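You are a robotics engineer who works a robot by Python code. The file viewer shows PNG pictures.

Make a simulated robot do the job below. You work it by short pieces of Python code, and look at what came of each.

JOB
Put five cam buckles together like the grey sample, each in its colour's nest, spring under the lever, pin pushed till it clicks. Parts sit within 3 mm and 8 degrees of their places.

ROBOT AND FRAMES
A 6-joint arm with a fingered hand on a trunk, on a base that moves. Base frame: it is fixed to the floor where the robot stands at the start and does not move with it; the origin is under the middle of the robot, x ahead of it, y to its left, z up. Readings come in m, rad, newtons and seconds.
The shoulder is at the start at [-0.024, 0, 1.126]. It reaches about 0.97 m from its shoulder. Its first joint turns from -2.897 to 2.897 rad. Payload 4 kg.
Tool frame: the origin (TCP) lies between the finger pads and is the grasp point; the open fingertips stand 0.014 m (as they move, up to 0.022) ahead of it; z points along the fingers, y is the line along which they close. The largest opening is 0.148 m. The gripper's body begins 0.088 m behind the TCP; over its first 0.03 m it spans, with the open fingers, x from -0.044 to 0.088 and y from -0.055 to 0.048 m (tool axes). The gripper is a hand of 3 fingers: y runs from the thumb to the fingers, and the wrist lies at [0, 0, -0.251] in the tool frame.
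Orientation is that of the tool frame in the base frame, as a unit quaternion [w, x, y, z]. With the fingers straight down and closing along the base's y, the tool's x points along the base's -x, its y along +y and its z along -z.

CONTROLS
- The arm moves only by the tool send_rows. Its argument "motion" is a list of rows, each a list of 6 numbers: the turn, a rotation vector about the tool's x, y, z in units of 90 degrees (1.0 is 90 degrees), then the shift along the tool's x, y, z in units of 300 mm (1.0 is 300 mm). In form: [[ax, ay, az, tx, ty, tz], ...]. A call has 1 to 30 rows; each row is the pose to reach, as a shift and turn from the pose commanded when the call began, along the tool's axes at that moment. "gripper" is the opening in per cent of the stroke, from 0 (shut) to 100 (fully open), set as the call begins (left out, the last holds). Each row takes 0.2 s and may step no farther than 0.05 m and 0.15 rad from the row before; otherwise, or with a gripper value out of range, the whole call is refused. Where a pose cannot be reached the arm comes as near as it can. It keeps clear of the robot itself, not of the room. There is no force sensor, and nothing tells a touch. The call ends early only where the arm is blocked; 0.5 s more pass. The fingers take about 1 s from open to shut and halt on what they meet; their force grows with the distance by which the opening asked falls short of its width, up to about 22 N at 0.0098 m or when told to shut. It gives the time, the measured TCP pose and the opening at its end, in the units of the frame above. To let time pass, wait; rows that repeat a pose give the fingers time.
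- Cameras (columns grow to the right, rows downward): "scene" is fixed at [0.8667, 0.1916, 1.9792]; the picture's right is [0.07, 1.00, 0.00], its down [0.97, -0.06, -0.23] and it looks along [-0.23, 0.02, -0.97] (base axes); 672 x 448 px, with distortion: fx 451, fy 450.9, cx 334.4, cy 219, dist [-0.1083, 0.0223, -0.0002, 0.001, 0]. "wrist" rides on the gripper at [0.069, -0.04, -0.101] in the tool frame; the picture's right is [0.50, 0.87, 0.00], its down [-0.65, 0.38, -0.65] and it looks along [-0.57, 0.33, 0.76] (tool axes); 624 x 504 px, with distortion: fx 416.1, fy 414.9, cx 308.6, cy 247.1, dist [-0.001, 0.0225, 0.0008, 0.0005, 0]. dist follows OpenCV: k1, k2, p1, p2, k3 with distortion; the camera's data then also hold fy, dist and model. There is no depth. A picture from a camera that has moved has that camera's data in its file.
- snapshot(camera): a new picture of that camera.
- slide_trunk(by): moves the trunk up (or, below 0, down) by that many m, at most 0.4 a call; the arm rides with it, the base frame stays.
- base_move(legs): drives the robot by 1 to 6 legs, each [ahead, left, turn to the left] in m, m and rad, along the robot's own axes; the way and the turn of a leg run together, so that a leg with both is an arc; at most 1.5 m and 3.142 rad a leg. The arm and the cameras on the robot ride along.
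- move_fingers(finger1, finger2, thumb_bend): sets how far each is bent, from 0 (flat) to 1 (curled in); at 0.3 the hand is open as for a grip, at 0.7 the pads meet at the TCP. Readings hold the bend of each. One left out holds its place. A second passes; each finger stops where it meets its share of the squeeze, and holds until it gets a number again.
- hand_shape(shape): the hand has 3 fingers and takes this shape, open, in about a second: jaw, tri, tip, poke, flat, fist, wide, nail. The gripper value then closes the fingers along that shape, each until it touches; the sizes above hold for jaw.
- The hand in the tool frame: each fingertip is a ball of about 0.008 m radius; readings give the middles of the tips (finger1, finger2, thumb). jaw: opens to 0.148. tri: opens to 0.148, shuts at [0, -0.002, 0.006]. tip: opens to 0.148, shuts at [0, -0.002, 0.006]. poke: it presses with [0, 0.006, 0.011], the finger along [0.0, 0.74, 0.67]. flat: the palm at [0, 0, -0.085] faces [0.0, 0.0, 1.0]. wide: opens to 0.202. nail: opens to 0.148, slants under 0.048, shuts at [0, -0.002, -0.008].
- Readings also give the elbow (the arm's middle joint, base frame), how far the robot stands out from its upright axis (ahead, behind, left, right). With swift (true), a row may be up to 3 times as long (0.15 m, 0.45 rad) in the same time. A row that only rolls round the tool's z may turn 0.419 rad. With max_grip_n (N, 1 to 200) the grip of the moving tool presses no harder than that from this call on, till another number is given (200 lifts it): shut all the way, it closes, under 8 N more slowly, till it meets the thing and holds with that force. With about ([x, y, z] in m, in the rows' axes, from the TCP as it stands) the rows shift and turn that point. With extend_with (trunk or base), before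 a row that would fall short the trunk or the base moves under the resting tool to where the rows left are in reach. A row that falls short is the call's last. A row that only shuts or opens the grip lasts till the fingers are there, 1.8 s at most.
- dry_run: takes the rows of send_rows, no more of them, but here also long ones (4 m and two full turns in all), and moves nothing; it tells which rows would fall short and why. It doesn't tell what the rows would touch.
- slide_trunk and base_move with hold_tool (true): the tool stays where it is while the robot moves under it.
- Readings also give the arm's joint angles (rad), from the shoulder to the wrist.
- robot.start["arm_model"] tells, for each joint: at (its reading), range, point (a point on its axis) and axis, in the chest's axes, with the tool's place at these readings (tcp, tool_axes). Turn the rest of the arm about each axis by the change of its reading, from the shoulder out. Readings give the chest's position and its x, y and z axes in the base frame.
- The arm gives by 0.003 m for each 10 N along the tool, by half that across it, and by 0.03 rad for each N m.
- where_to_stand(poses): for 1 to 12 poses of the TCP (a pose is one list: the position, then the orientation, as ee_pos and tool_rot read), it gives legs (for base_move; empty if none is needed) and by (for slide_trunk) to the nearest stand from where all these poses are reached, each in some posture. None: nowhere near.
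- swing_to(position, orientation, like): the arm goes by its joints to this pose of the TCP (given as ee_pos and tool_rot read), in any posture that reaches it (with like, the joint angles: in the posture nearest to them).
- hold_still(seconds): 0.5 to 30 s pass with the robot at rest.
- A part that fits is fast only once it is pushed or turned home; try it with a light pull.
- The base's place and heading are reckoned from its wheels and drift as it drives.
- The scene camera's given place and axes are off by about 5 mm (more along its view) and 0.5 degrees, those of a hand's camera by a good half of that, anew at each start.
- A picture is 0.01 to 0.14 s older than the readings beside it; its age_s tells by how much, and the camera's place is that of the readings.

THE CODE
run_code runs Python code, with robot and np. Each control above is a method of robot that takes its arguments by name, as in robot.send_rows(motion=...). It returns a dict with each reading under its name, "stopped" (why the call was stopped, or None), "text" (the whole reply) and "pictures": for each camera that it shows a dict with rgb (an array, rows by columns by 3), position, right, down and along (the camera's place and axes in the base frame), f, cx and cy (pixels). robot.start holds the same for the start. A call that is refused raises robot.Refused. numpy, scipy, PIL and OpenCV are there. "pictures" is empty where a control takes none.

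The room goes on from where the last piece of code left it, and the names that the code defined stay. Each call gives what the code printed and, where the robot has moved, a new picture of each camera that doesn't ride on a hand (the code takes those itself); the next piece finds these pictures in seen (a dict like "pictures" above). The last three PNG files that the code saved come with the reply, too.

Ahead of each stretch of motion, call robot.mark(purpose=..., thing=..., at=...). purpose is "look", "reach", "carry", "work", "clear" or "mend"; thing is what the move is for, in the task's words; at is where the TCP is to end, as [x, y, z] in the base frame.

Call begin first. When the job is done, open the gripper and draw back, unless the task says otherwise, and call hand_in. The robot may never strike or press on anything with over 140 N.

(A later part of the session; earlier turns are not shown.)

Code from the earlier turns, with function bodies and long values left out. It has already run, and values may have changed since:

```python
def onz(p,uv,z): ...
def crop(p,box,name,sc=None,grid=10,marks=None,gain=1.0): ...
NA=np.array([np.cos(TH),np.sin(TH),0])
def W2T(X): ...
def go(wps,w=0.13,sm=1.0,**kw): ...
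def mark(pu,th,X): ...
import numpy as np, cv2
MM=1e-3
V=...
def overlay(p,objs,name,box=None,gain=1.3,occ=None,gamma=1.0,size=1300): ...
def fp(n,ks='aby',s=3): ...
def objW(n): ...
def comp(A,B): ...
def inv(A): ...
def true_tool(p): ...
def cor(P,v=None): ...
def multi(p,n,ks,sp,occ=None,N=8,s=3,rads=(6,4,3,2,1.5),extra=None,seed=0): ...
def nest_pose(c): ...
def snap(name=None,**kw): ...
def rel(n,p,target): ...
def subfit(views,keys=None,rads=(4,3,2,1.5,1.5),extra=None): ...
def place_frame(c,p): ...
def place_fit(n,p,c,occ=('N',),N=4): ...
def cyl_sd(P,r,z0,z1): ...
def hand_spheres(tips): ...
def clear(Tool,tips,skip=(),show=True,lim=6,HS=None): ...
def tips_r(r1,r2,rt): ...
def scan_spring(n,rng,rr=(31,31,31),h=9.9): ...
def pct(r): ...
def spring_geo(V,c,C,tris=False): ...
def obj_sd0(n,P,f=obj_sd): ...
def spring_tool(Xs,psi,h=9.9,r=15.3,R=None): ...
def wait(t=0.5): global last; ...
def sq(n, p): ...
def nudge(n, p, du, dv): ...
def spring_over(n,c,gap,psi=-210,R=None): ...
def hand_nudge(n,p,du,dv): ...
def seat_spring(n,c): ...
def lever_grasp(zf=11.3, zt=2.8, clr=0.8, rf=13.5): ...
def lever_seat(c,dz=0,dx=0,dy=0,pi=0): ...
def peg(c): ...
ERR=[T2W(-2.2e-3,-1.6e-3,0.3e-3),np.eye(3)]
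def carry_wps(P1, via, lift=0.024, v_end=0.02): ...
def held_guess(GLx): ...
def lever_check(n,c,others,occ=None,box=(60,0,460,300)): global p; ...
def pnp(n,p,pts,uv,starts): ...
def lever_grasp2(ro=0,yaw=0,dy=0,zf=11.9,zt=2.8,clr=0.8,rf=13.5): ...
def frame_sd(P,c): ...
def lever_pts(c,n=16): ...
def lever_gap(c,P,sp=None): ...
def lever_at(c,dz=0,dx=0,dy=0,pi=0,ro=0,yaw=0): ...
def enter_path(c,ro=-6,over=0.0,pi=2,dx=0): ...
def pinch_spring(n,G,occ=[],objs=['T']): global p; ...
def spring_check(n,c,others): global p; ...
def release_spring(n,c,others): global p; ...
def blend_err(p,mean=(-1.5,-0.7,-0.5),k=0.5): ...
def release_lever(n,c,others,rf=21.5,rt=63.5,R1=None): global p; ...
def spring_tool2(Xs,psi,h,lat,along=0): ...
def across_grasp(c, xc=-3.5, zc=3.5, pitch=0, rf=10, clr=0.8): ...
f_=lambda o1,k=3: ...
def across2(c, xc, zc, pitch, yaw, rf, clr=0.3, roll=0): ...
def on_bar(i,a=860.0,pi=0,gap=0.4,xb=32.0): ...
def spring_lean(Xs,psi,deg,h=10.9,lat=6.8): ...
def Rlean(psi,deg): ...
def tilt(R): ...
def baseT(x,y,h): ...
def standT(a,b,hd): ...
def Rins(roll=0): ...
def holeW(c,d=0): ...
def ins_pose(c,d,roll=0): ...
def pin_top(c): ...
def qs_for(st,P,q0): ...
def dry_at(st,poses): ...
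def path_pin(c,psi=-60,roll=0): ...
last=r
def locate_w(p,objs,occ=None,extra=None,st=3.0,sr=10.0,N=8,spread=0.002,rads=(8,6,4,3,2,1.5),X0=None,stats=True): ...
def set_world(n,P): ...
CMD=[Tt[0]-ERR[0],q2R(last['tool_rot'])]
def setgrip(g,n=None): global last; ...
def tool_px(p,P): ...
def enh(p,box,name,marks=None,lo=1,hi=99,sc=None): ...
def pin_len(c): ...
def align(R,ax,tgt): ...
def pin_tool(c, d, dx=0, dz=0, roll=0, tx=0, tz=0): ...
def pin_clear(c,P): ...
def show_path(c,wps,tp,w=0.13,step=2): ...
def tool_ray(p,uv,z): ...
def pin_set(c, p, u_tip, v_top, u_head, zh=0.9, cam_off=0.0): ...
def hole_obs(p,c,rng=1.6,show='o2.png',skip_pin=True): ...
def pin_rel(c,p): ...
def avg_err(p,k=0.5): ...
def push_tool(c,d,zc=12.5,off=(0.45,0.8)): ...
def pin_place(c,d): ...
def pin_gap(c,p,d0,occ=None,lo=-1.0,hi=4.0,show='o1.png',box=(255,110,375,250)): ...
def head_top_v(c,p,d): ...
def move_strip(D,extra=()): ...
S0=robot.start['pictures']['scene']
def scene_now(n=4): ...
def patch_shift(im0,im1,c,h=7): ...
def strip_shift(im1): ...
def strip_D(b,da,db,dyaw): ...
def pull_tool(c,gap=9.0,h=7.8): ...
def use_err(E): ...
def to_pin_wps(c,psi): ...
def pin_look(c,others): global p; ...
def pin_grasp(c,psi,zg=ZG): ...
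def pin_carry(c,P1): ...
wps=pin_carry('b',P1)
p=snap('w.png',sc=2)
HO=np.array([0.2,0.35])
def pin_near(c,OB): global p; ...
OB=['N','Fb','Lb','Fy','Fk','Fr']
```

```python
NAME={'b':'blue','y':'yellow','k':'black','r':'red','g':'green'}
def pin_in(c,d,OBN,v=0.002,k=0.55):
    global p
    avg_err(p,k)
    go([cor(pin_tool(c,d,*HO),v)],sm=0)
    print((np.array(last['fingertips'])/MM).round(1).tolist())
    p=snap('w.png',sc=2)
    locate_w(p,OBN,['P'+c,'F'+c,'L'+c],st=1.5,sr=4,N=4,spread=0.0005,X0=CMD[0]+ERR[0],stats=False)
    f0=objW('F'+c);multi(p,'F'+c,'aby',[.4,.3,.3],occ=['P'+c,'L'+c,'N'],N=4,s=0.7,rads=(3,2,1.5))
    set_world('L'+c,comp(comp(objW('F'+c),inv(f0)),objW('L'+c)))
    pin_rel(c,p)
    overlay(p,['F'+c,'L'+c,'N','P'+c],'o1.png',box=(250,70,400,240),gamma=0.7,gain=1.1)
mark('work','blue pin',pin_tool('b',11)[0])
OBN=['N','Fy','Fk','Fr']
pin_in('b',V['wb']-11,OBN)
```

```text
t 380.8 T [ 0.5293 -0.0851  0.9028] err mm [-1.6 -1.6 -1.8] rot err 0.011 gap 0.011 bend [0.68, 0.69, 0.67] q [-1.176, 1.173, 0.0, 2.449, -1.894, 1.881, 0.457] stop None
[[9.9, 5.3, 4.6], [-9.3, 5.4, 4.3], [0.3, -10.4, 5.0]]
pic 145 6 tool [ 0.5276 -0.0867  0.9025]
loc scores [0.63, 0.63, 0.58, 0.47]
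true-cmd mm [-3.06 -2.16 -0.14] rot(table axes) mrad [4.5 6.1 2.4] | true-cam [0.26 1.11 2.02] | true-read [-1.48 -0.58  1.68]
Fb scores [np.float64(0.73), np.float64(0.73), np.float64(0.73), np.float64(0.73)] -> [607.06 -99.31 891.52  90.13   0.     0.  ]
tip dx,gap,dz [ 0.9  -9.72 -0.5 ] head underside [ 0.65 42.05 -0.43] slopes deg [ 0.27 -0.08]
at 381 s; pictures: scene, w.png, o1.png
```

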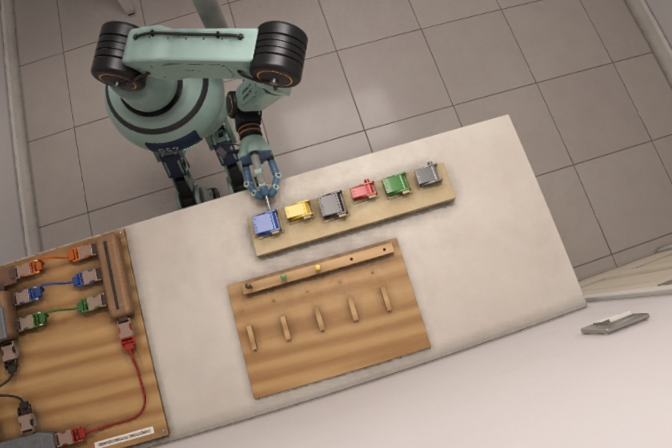

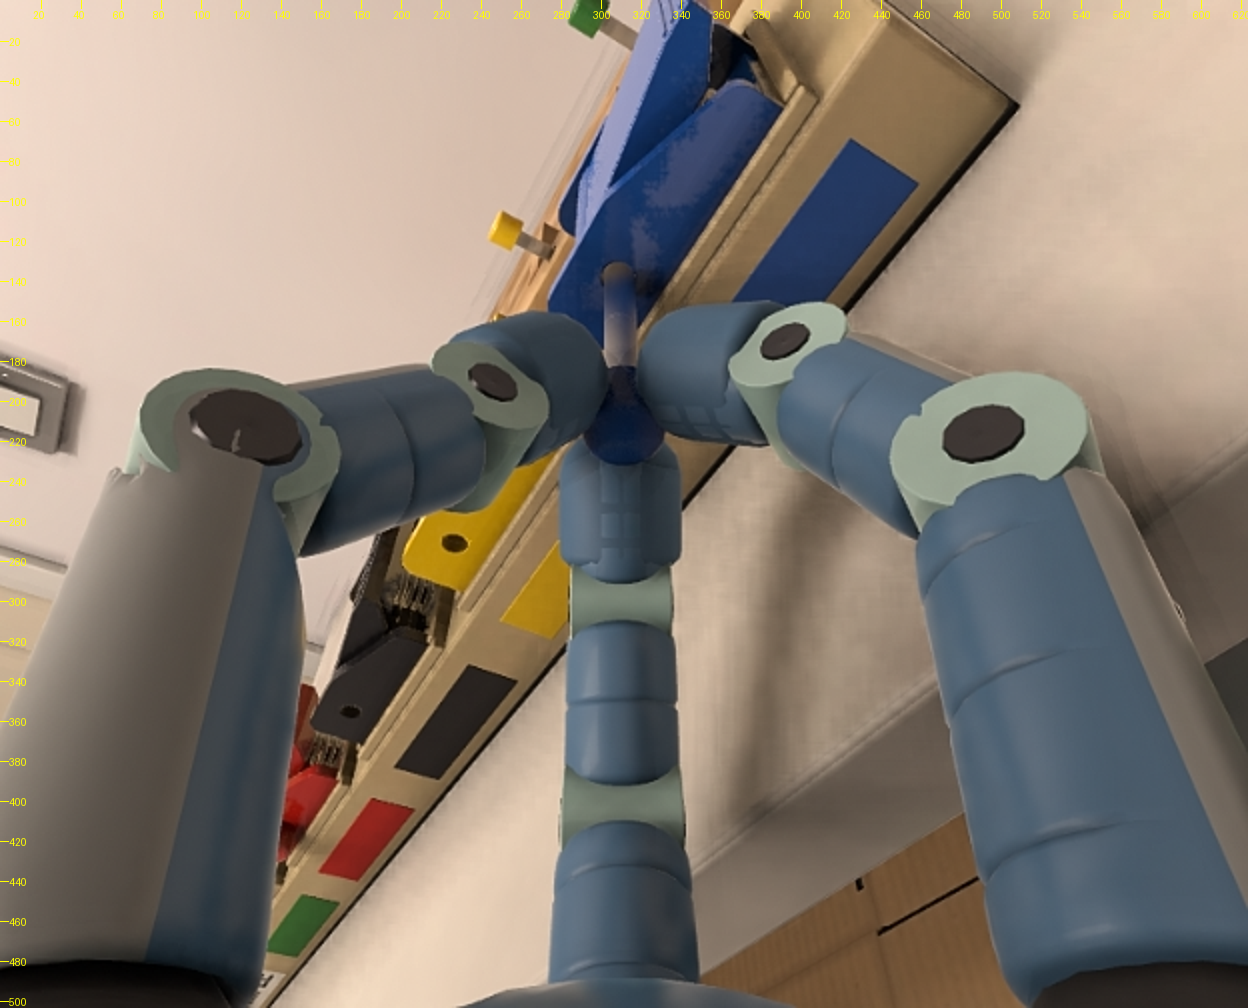

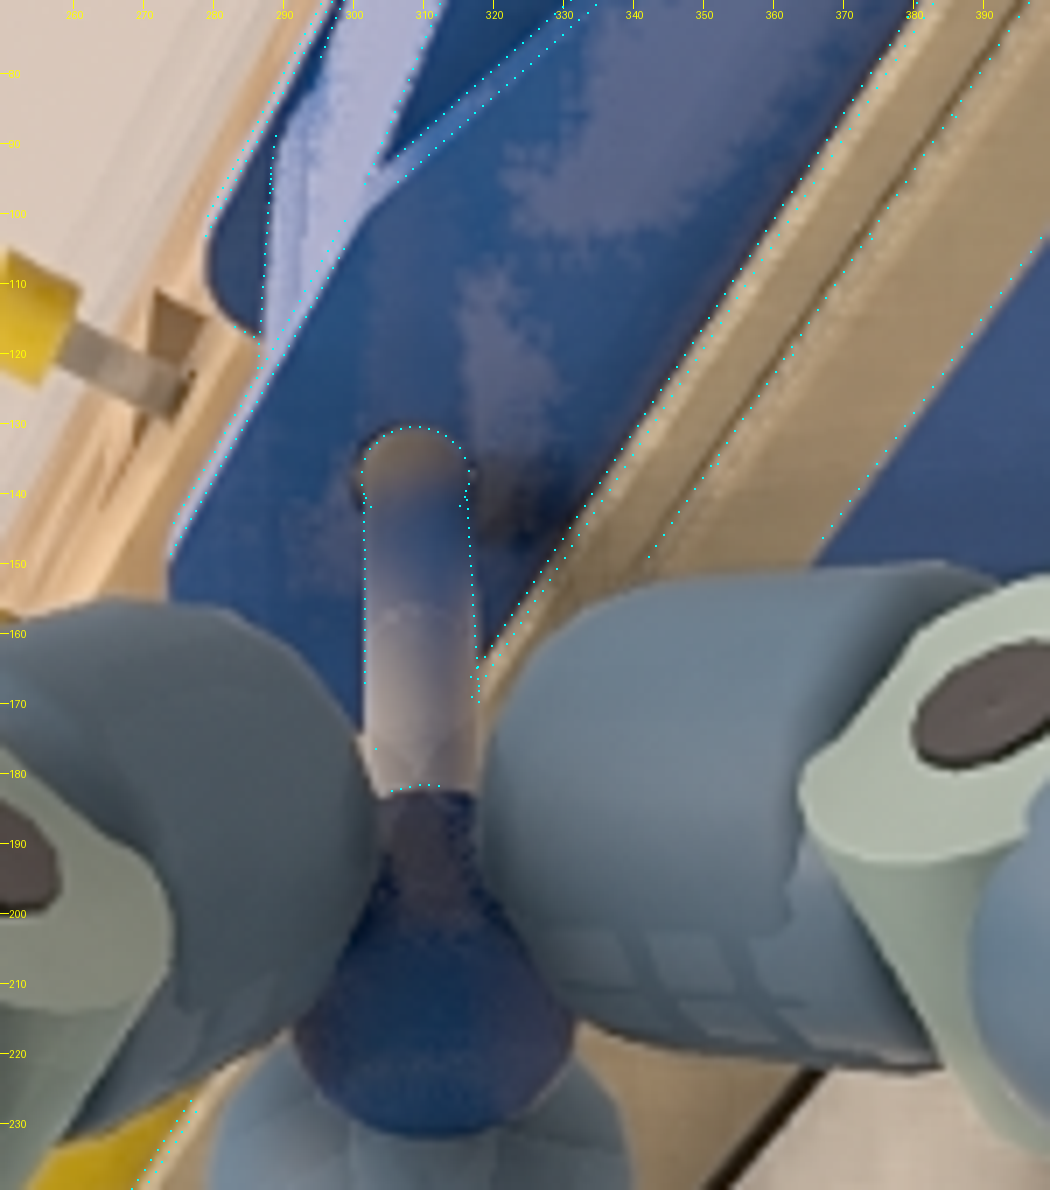

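```python
e_keep=ERR[0]@NA
pin_in('b',25,OBN,v=0.003,k=0.6)
```

```text
t 382.5 T [ 0.5453 -0.0846  0.9026] err mm [-2.5 -1.  -2.5] rot err 0.0049 gap 0.0111 bend [0.68, 0.69, 0.67] q [-1.117, 1.159, 0.0, 2.429, -1.95, 1.899, 0.415] stop None
[[9.9, 5.3, 4.6], [-9.3, 5.4, 4.3], [0.3, -10.4, 5.0]]
pic 146 6 tool [ 0.5465 -0.084   0.905 ]
loc scores [0.61, 0.61, 0.61, 0.59]
true-cmd mm [-3.44 -1.83  0.24] rot(table axes) mrad [ 3.8  0.5 -3.8] | true-cam [-2.17 -1.53  0.28] | true-read [-0.97 -0.84  2.72]
Fb scores [np.float64(0.66), np.float64(0.66), np.float64(0.66), np.float64(0.65)] -> [606.57 -99.44 891.52  90.06   0.     0.  ]
tip dx,gap,dz [  0.55 -26.63   0.73] head underside [ 0.72 25.14  0.48] slopes deg [-0.18  0.28]
at 382 s; pictures: scene, w.png, o1.png
```

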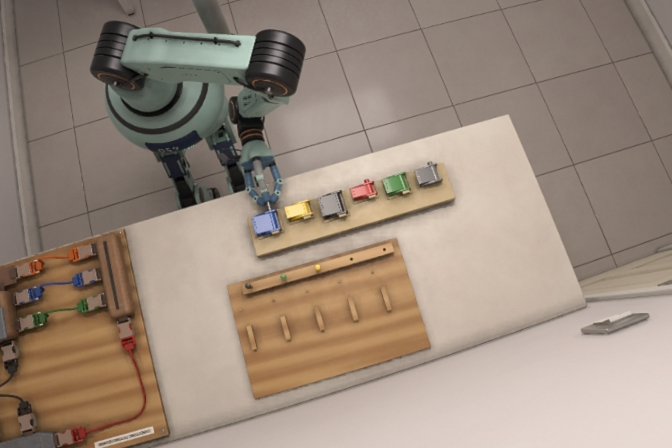

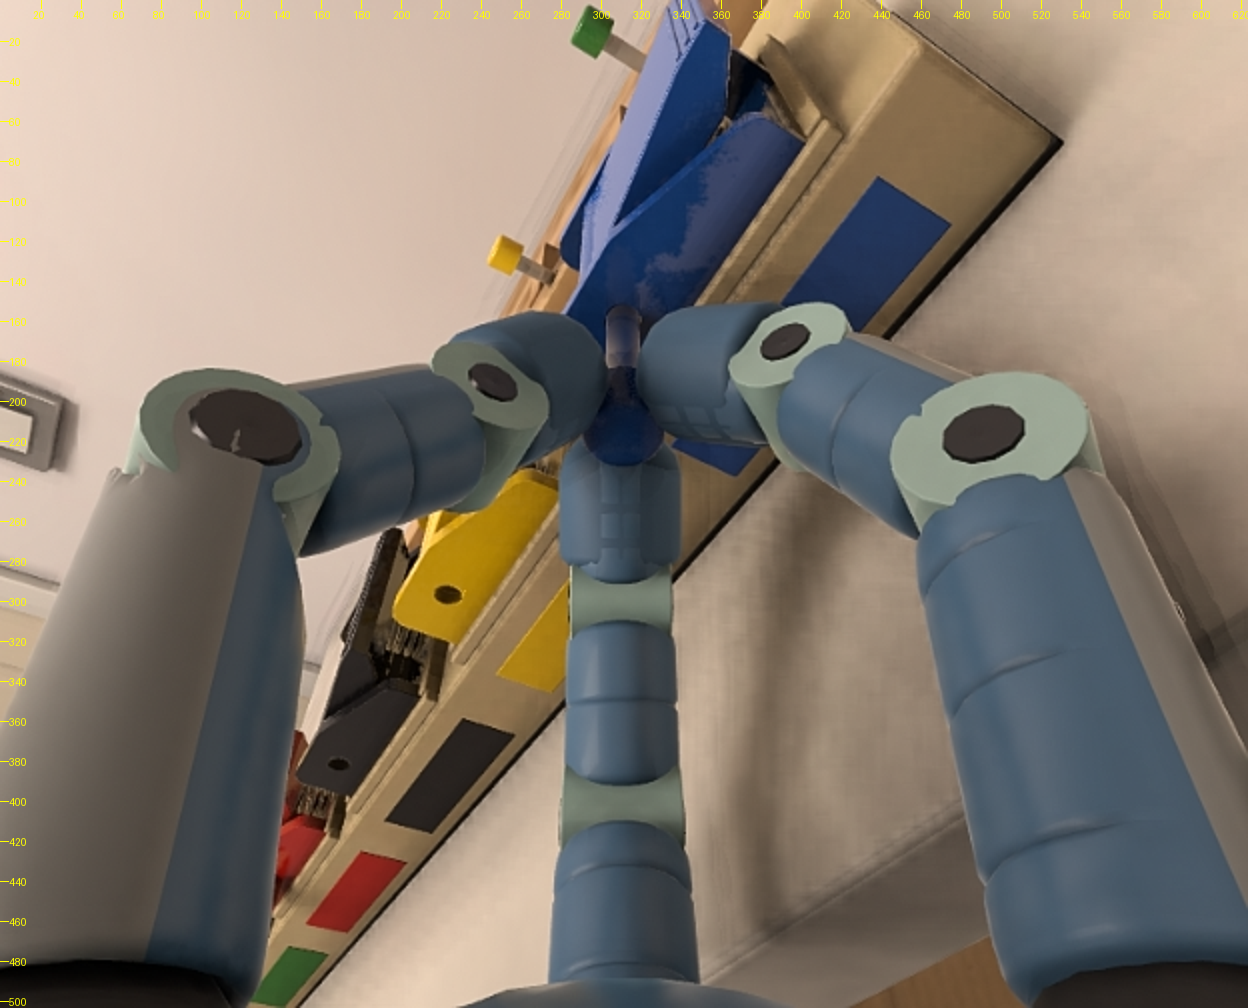

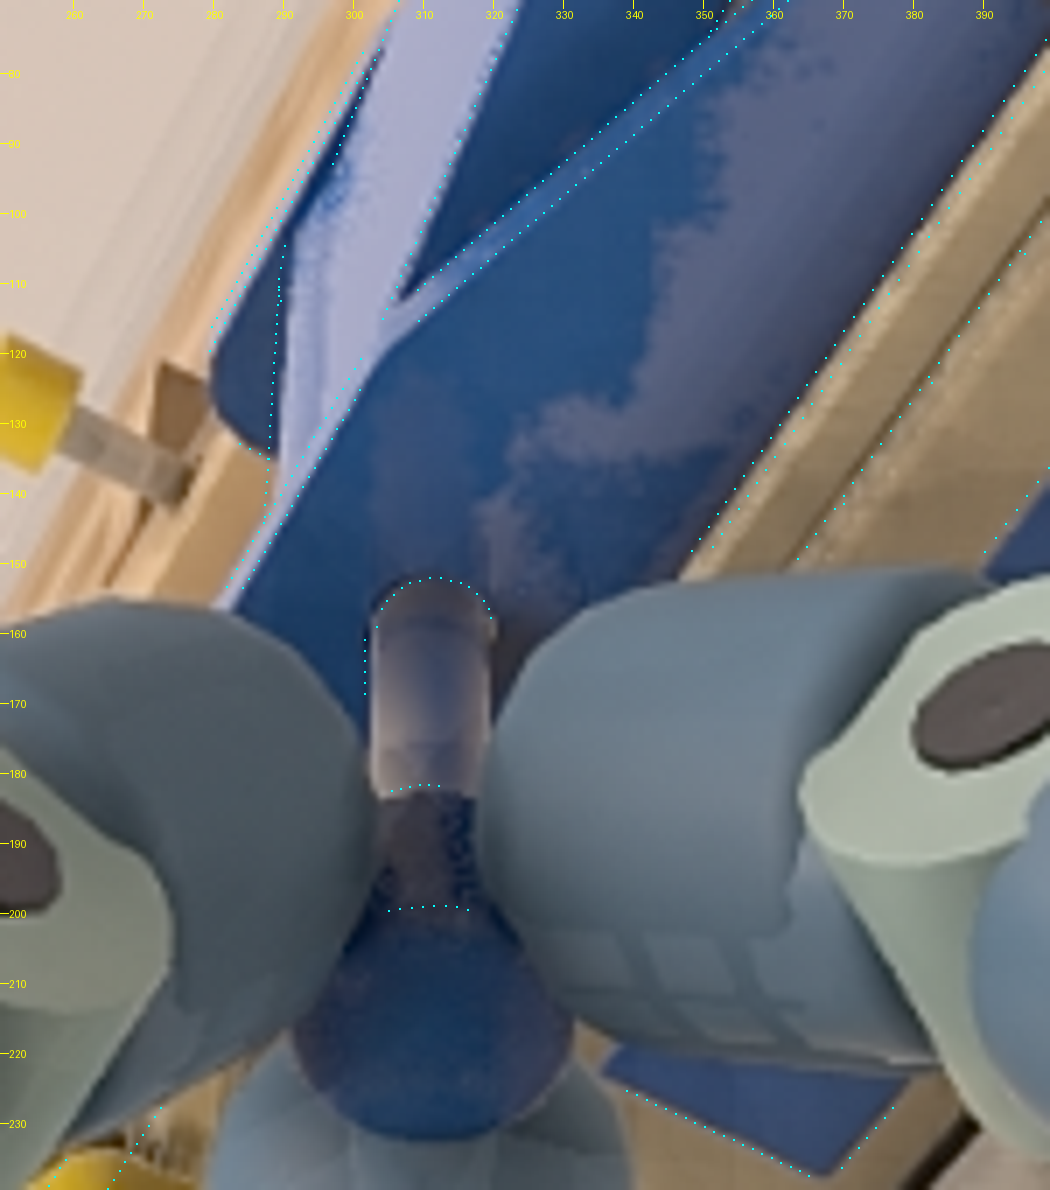

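```python
pin_in('b',10,OBN,v=0.003,k=0.4)
```

```text
t 383.8 T [ 0.5579 -0.0854  0.9045] err mm [-4.6 -1.5 -0.6] rot err 0.0062 gap 0.0108 bend [0.69, 0.69, 0.67] q [-1.072, 1.145, 0.0, 2.419, -2.0, 1.906, 0.384] stop None
[[9.9, 5.3, 4.6], [-9.3, 5.4, 4.3], [0.3, -10.4, 5.0]]
pic 147 6 tool [ 0.5581 -0.0852  0.9036]
loc scores [0.61, 0.6, 0.55, 0.54]
true-cmd mm [-5.58 -1.94  0.55] rot(table axes) mrad [ 3.3 -1.  -5.8] | true-cam [-1.22 -0.65  1.97] | true-read [-1.01 -0.42  1.1 ]
Fb scores [np.float64(0.72), np.float64(0.72), np.float64(0.72), np.float64(0.72)] -> [606.56 -99.53 891.52  89.93   0.     0.  ]
tip dx,gap,dz [  0.21 -39.24   0.99] head underside [ 0.34 12.53  0.76] slopes deg [-0.14  0.26]
at 384 s; pictures: scene, w.png, o1.png
```

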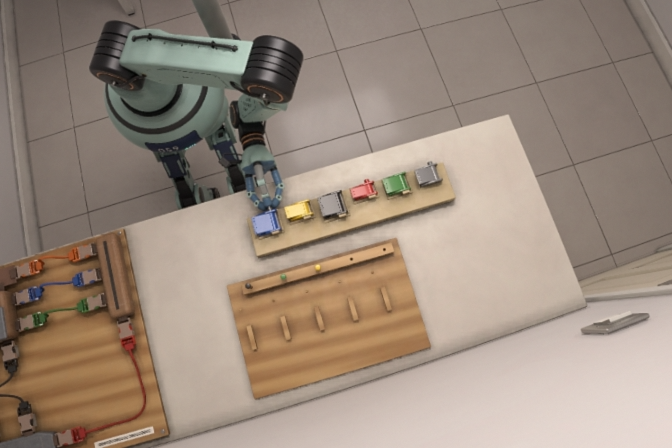

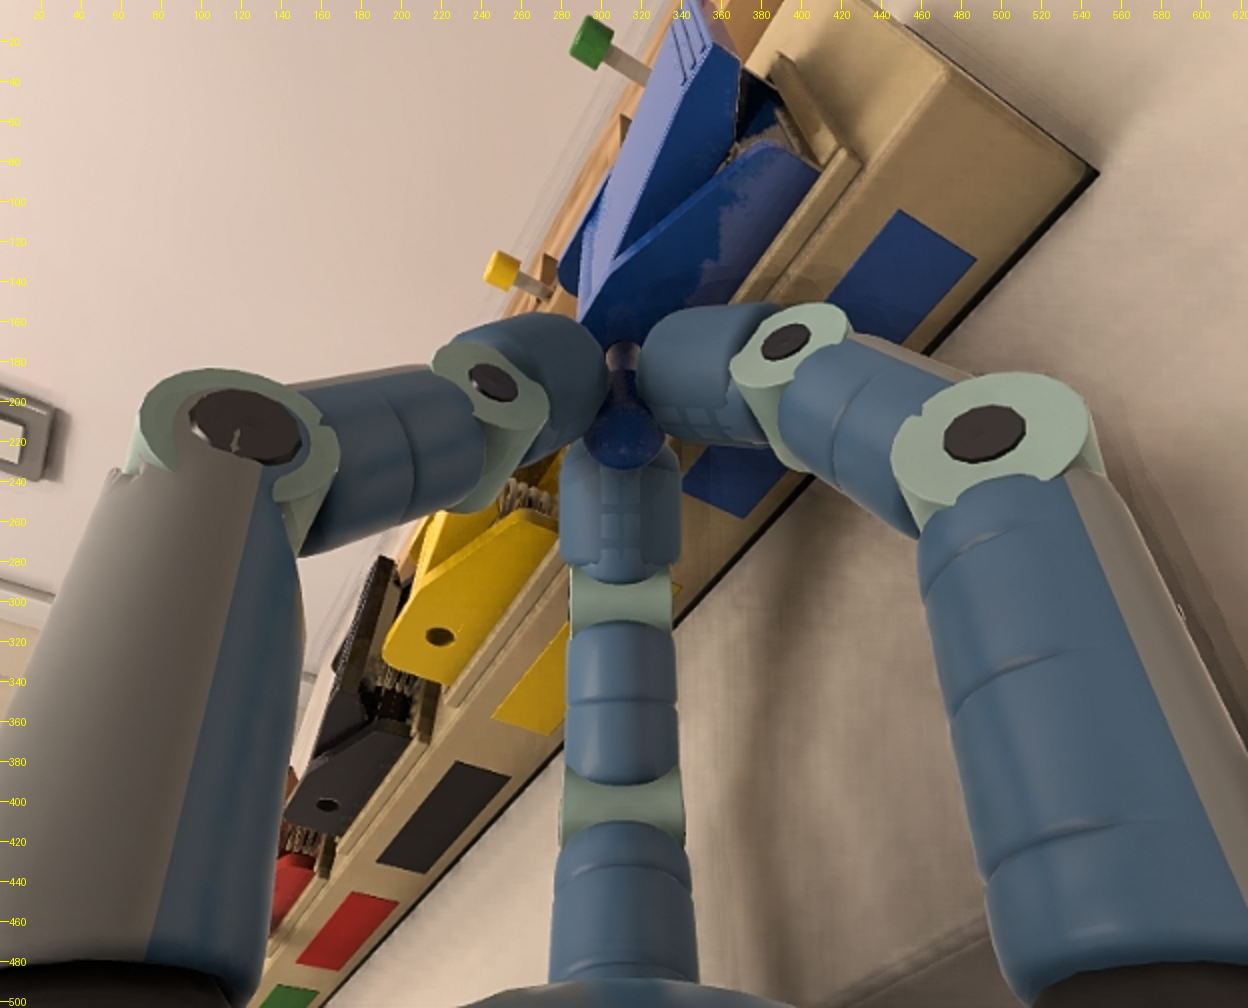

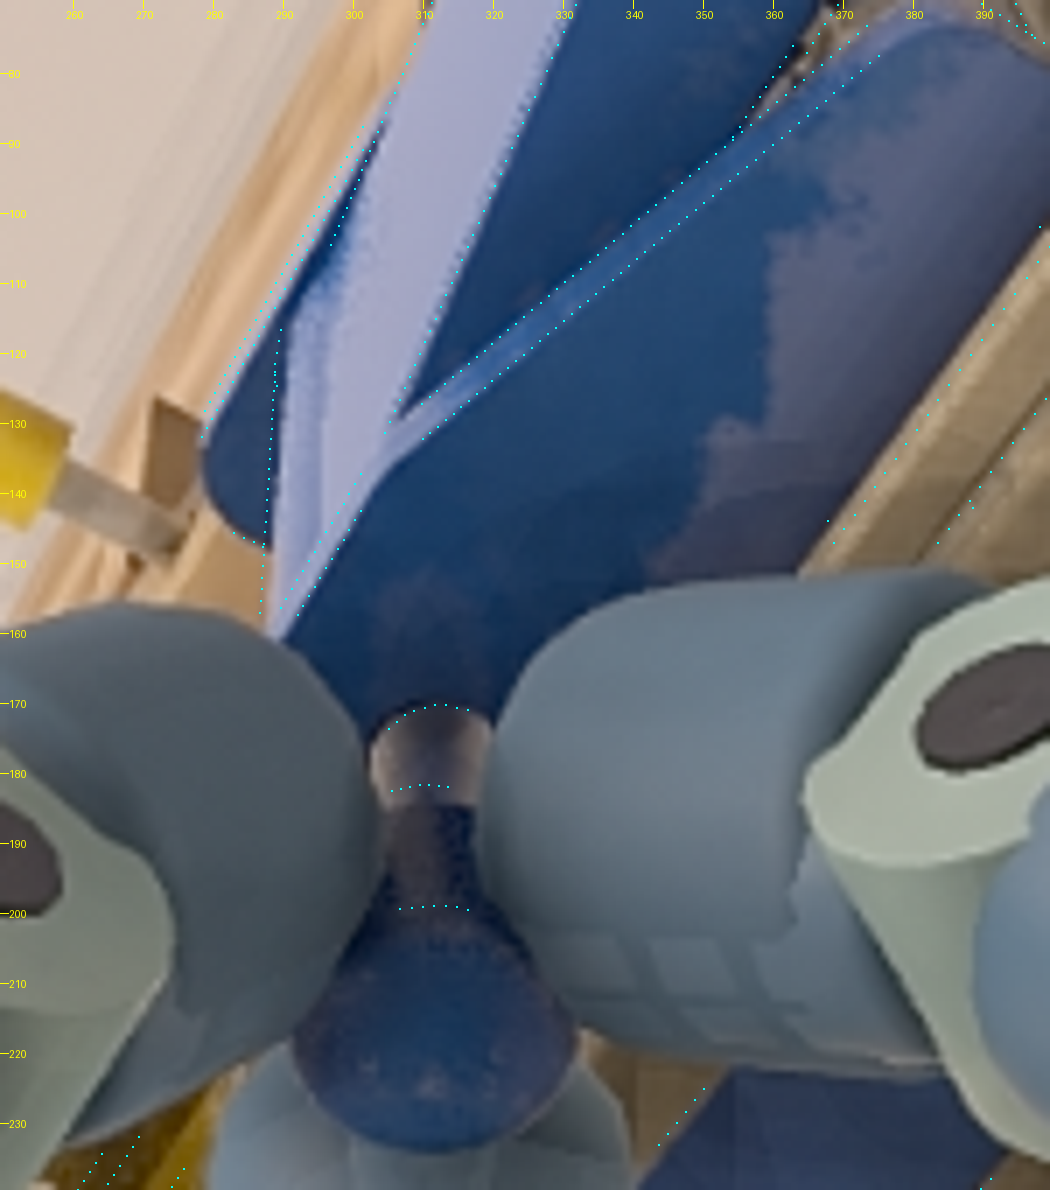

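```python
def pin_regrip(c,d,OBN):
    global p
    mark('work',NAME[c]+' pin',push_tool(c,0)[0])
    go([(CMD[0]-NA*0.003,CMD[1],0.002)],sm=0,gripper=pct(18),max_grip_n=30)
    pin_place(c,d)
    go([cor(push_tool(c,d+5))+(0.007,)],sm=0)
    p=snap('w.png',sc=2)
    locate_w(p,OBN,['P'+c,'F'+c,'L'+c],st=1.5,sr=4,N=4,spread=0.0005,X0=CMD[0]+ERR[0],stats=False)
    multi(p,'F'+c,'aby',[.4,.3,.3],occ=['P'+c,'L'+c,'N'],N=4,s=0.7,rads=(3,2,1.5))
    return pin_gap(c,p,d,lo=-3,hi=3)
ERR[0]=ERR[0]+NA*(-2.7e-3-ERR[0]@NA)
d_=pin_regrip('b',13.5,OBN)
sc0=scene_now();o=strip_shift(sc0)
```

```text
t 384.7 T [ 0.558  -0.0859  0.9048] err mm [-1.5 -2.  -0.3] rot err 0.0062 gap 0.018 bend [0.66, 0.66, 0.65] q [-1.073, 1.147, 0.0, 2.421, -1.997, 1.908, 0.386] stop None
t 385.7 T [ 0.5411 -0.0852  0.9044] err mm [-0.7 -1.5 -1. ] rot err 0.0042 gap 0.019 bend [0.65, 0.65, 0.65] q [-1.126, 1.161, 0.0, 2.447, -1.951, 1.902, 0.424] stop None
pic 148 6 tool [ 0.54   -0.0856  0.9041]
loc scores [0.6, 0.6, 0.6, 0.45]
true-cmd mm [-1.83 -2.19  0.08] rot(table axes) mrad [-1.3  3.5 -6.2] | true-cam [-0.   -0.28  1.43] | true-read [-1.1  -0.66  1.11]
Fb scores [np.float64(0.7), np.float64(0.69), np.float64(0.69), np.float64(0.68)] -> [606.44 -99.58 891.52  90.1    0.     0.  ]
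head gap candidates [(0.6, 12.75), (0.58, 13.0), (0.53, 12.5), (0.5, 13.25), (0.45, 12.25)]
(259, 255) [0.33 0.98] 1.7 [ 0.676 -0.142  0.892] [2.58 0.14 0.  ]
(453, 198) [0.64 2.85] 2.2 [0.681 0.362 0.892] [ 7.48 -1.11 -0.  ]
(448, 162) [1.   1.82] 2.4 [0.587 0.384 0.892] [5.4  0.72 0.  ]
ref (252, 397) [0.22 0.09]
ref (398, 240) [ 0.28 -0.  ]
ref (510, 116) [0.01 0.  ]
at 386 s; pictures: scene, w.png, o1.png
```

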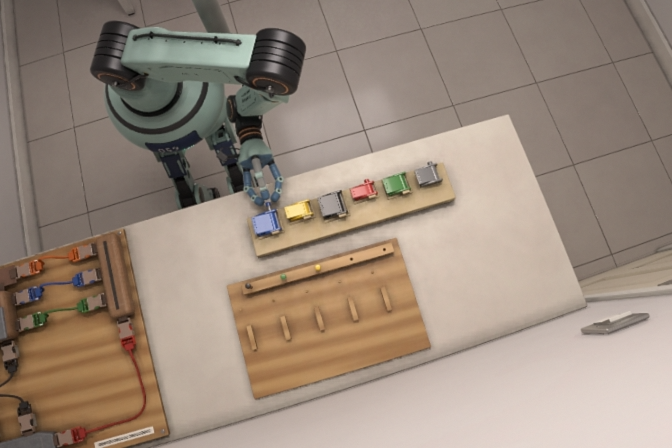

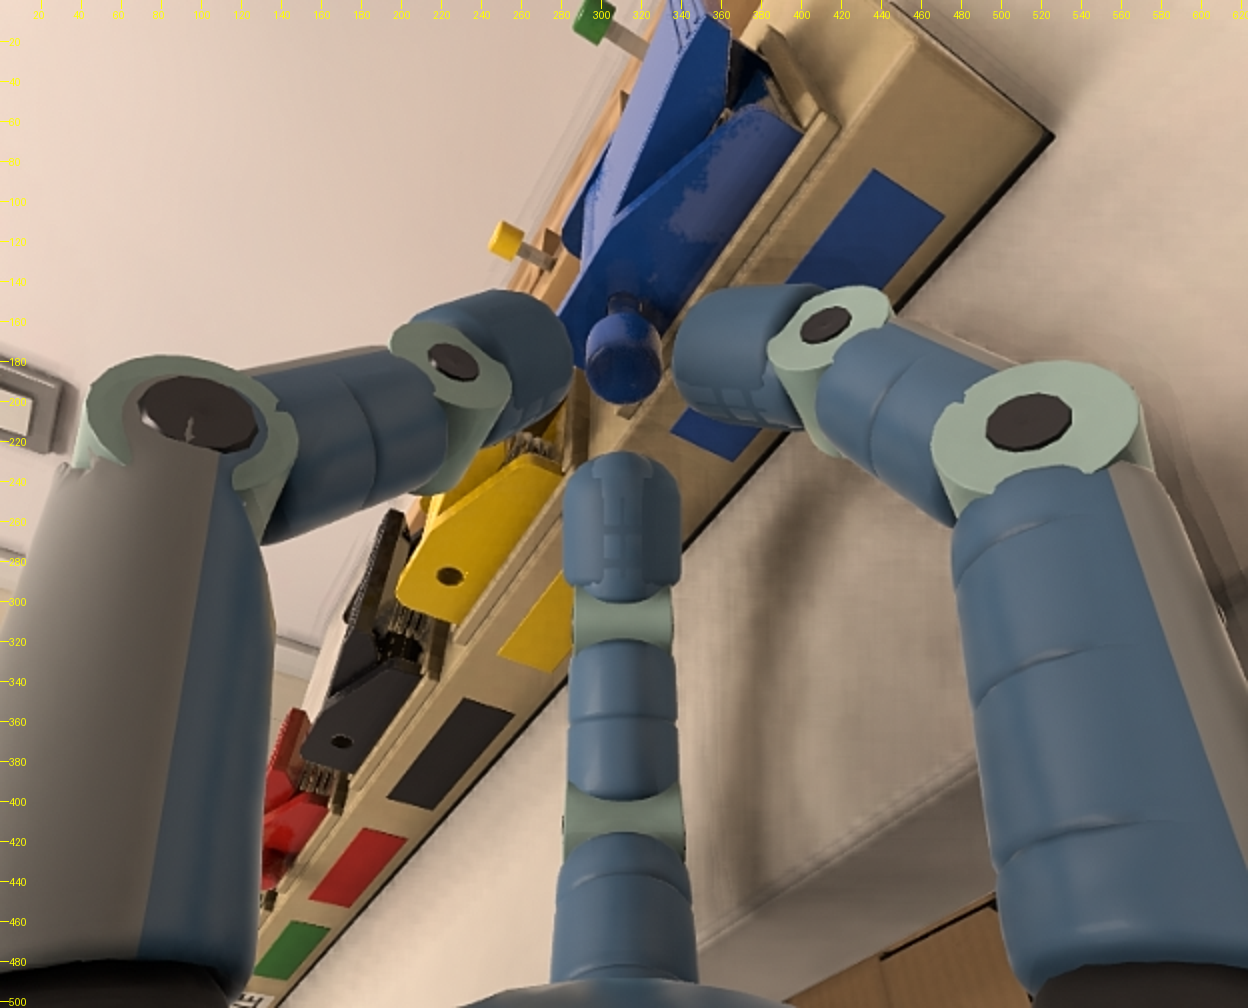

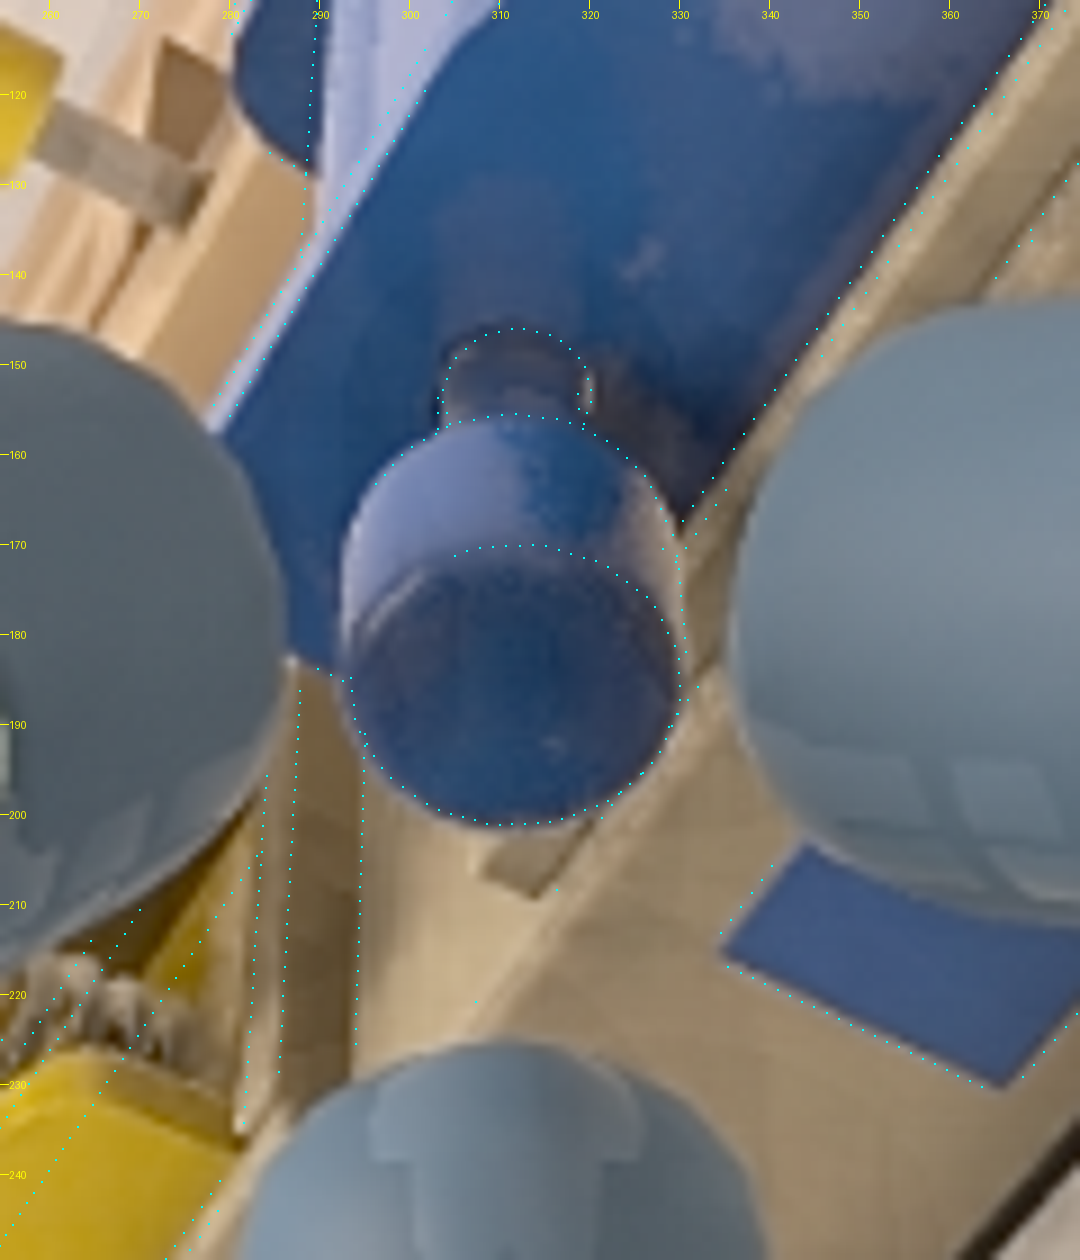

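```python
push_tool.__defaults__=(13.5,(0.45,0.8))
def strip_delta(im0,im1):
    o=[]
    for c in ((259,256),(453,201)):
        d,cost=patch_shift(im0,im1,c);x0=onz(S0,np.array(c,float),0.8915);x1=onz(S0,c+d,0.8915);o.append(W2T(x1-x0)/MM)
    print('strip ends moved (right,left) mm',np.round(o[0][:2],2),np.round(o[1][:2],2));return o
def strip_update(o,extra=()):
    dyaw=-np.degrees((o[1][0]-o[0][0])/504);move_strip(strip_D(0.110,(o[0][0]+o[1][0])/2,0,dyaw),extra=extra)
def push_check(c,OBN):
    global p
    print((np.array(last['fingertips'])/MM).round(1).tolist())
    p=snap('w.png',sc=2)
    locate_w(p,OBN+['F'+c],['P'+c,'L'+c],st=2,sr=4,N=4,spread=0.001,stats=False)
    print('head gap by TCP',round((holeW(c)-true_tool(p)[0])@NA/MM-23.87,2),[(d,round(float(head_top_v(c,p,d)),1)) for d in (0,1,2,4,8)])
    crop(p,(270,130,350,190),'o1.png',gain=1.6)
PINS_IN=['Pr']
avg_err(p,0.4)
setgrip(0,30)
go([cor(push_tool('b',12.8),0.003),cor(push_tool('b',3.0),0.002)],sm=0)
sc1=scene_now();o=strip_delta(sc0,sc1);strip_update(o,PINS_IN);sc0=sc1
push_check('b',OBN)
```

```text
t 386.8 T [ 0.5414 -0.0852  0.9045] err mm [-0.4 -1.5 -0.9] rot err 0.0054 gap 0.0 bend [0.7, 0.7, 0.7] q [-1.126, 1.161, 0.0, 2.445, -1.951, 1.902, 0.424] stop None
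[[6.3, 3.9, 6.5], [-6.8, 4.5, 6.1], [0.3, -5.2, 5.7]]
t 388.5 T [ 0.5513 -0.0848  0.9034] err mm [-4.5 -0.9 -2.1] rot err 0.0045 gap 0.0 bend [0.71, 0.71, 0.7] q [-1.08, 1.152, 0.0, 2.443, -2.011, 1.918, 0.4] stop None
strip ends moved (right,left) mm [0.04 0.02] [ 0.04 -0.03]
[[4.8, 2.6, 5.9], [-5.6, 4.6, 5.9], [-0.4, -4.4, 6.6]]
pic 149 6 tool [ 0.5513 -0.086   0.9051]
loc scores [0.62, 0.62, 0.62, 0.42]
true-cmd mm [-4.87 -2.42  0.28] rot(table axes) mrad [-4.1  6.4 -2.5] | true-cam [-0.28 -0.32  0.65] | true-read [-0.32 -1.53  2.35]
head gap by TCP 5.57 [(0, 153.6), (1, 155.0), (2, 156.4), (4, 159.3), (8, 165.3)]
at 389 s; pictures: scene, w.png, o1.png
```

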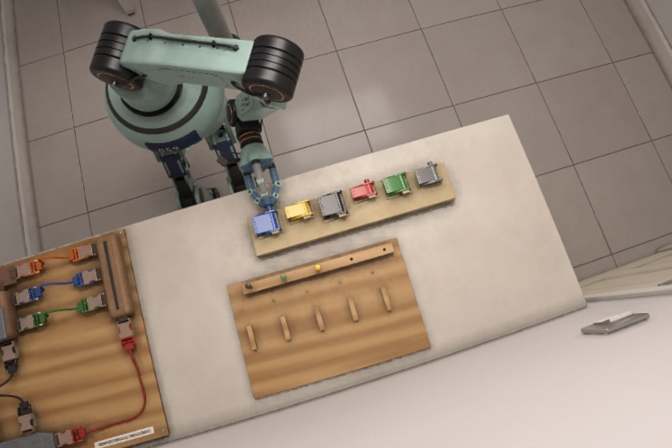

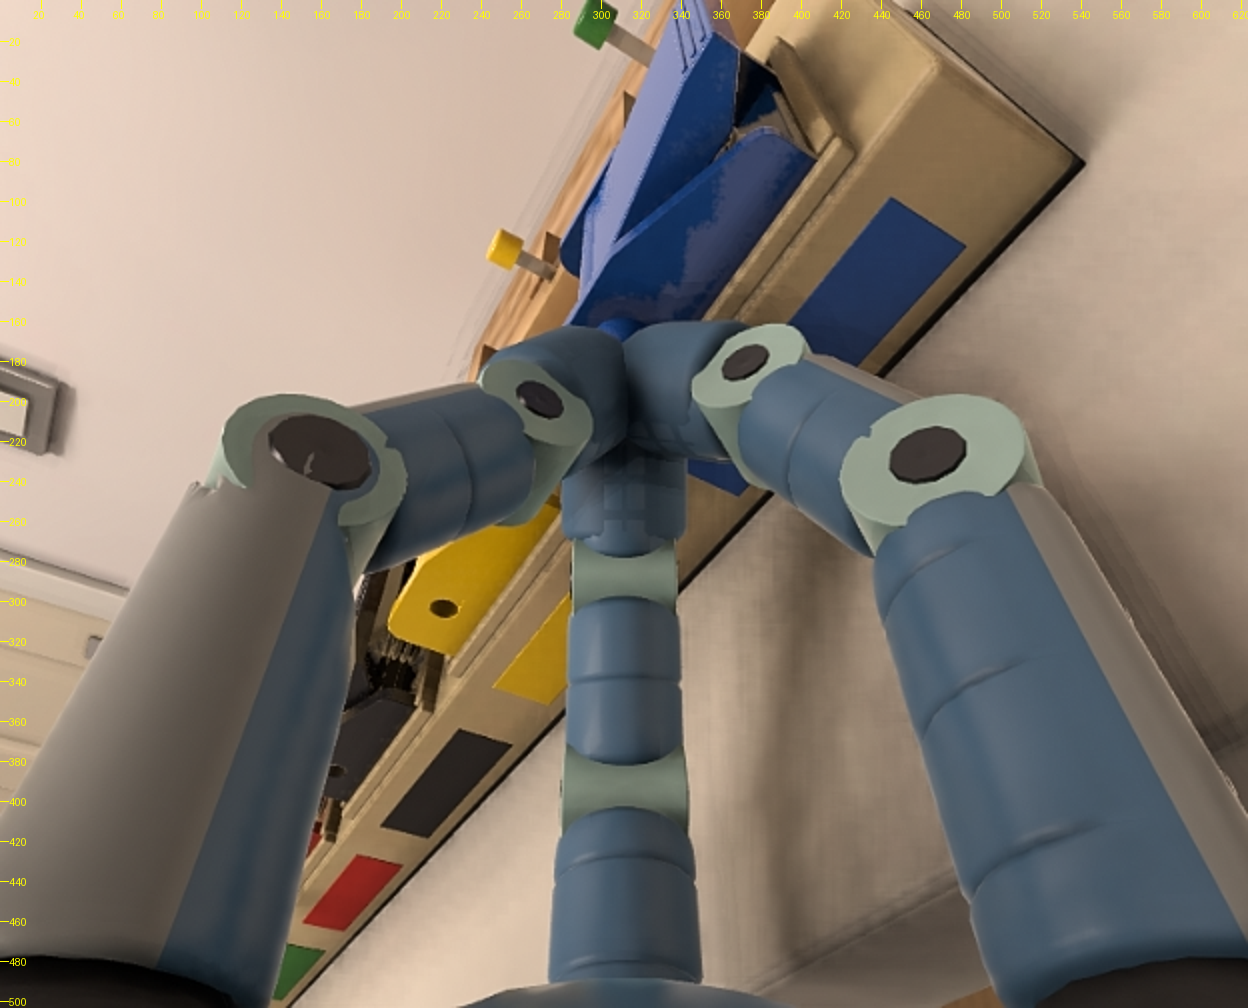

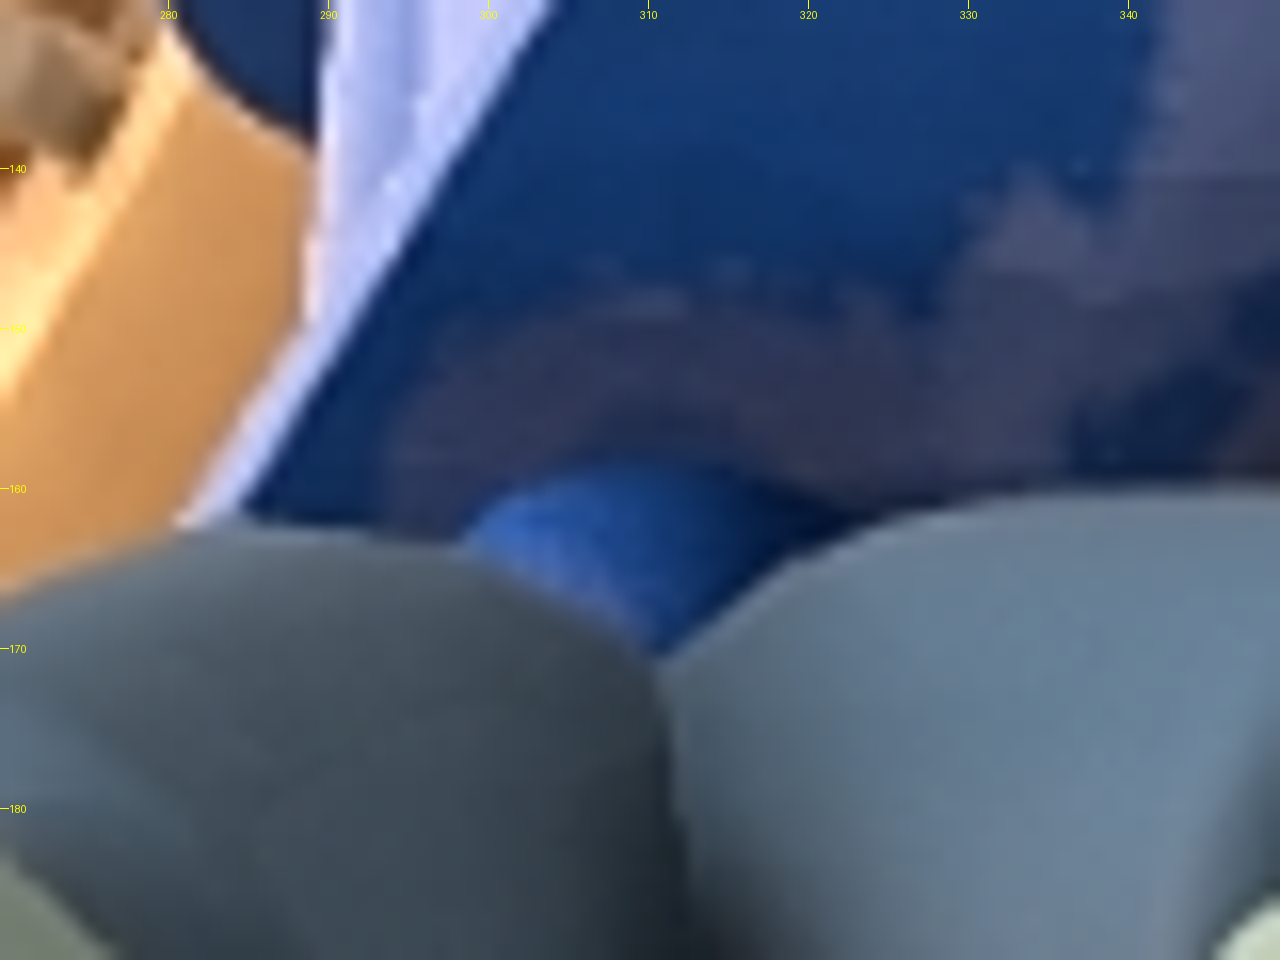

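```python
go([cor(push_tool('b',-3.0),0.002)],sm=0)
sc1=scene_now();o=strip_delta(sc0,sc1);strip_update(o,PINS_IN);sc0=sc1
push_check('b',OBN)
```

```text
t 389.6 T [ 0.5587 -0.0846  0.9034] err mm [-3.2 -0.7 -2.1] rot err 0.0037 gap 0.0 bend [0.71, 0.71, 0.7] q [-1.058, 1.143, 0.0, 2.436, -2.037, 1.92, 0.382] stop None
strip ends moved (right,left) mm [3.15 0.65] [-0.68  0.28]
[[4.8, 2.6, 5.9], [-5.6, 4.6, 5.9], [-0.4, -4.4, 6.6]]
pic 150 6 tool [ 0.5596 -0.0864  0.9062]
loc scores [0.62, 0.61, 0.54, 0.35]
true-cmd mm [-3.56 -2.07  0.37] rot(table axes) mrad [-3.1  5.5 -5.2] | true-cam [-1.24  0.49 -0.31] | true-read [-0.33 -1.37  2.45]
head gap by TCP 0.95 [(0, 159.7), (1, 161.2), (2, 162.7), (4, 165.7), (8, 171.8)]
at 390 s; pictures: scene, w.png, o1.png
```

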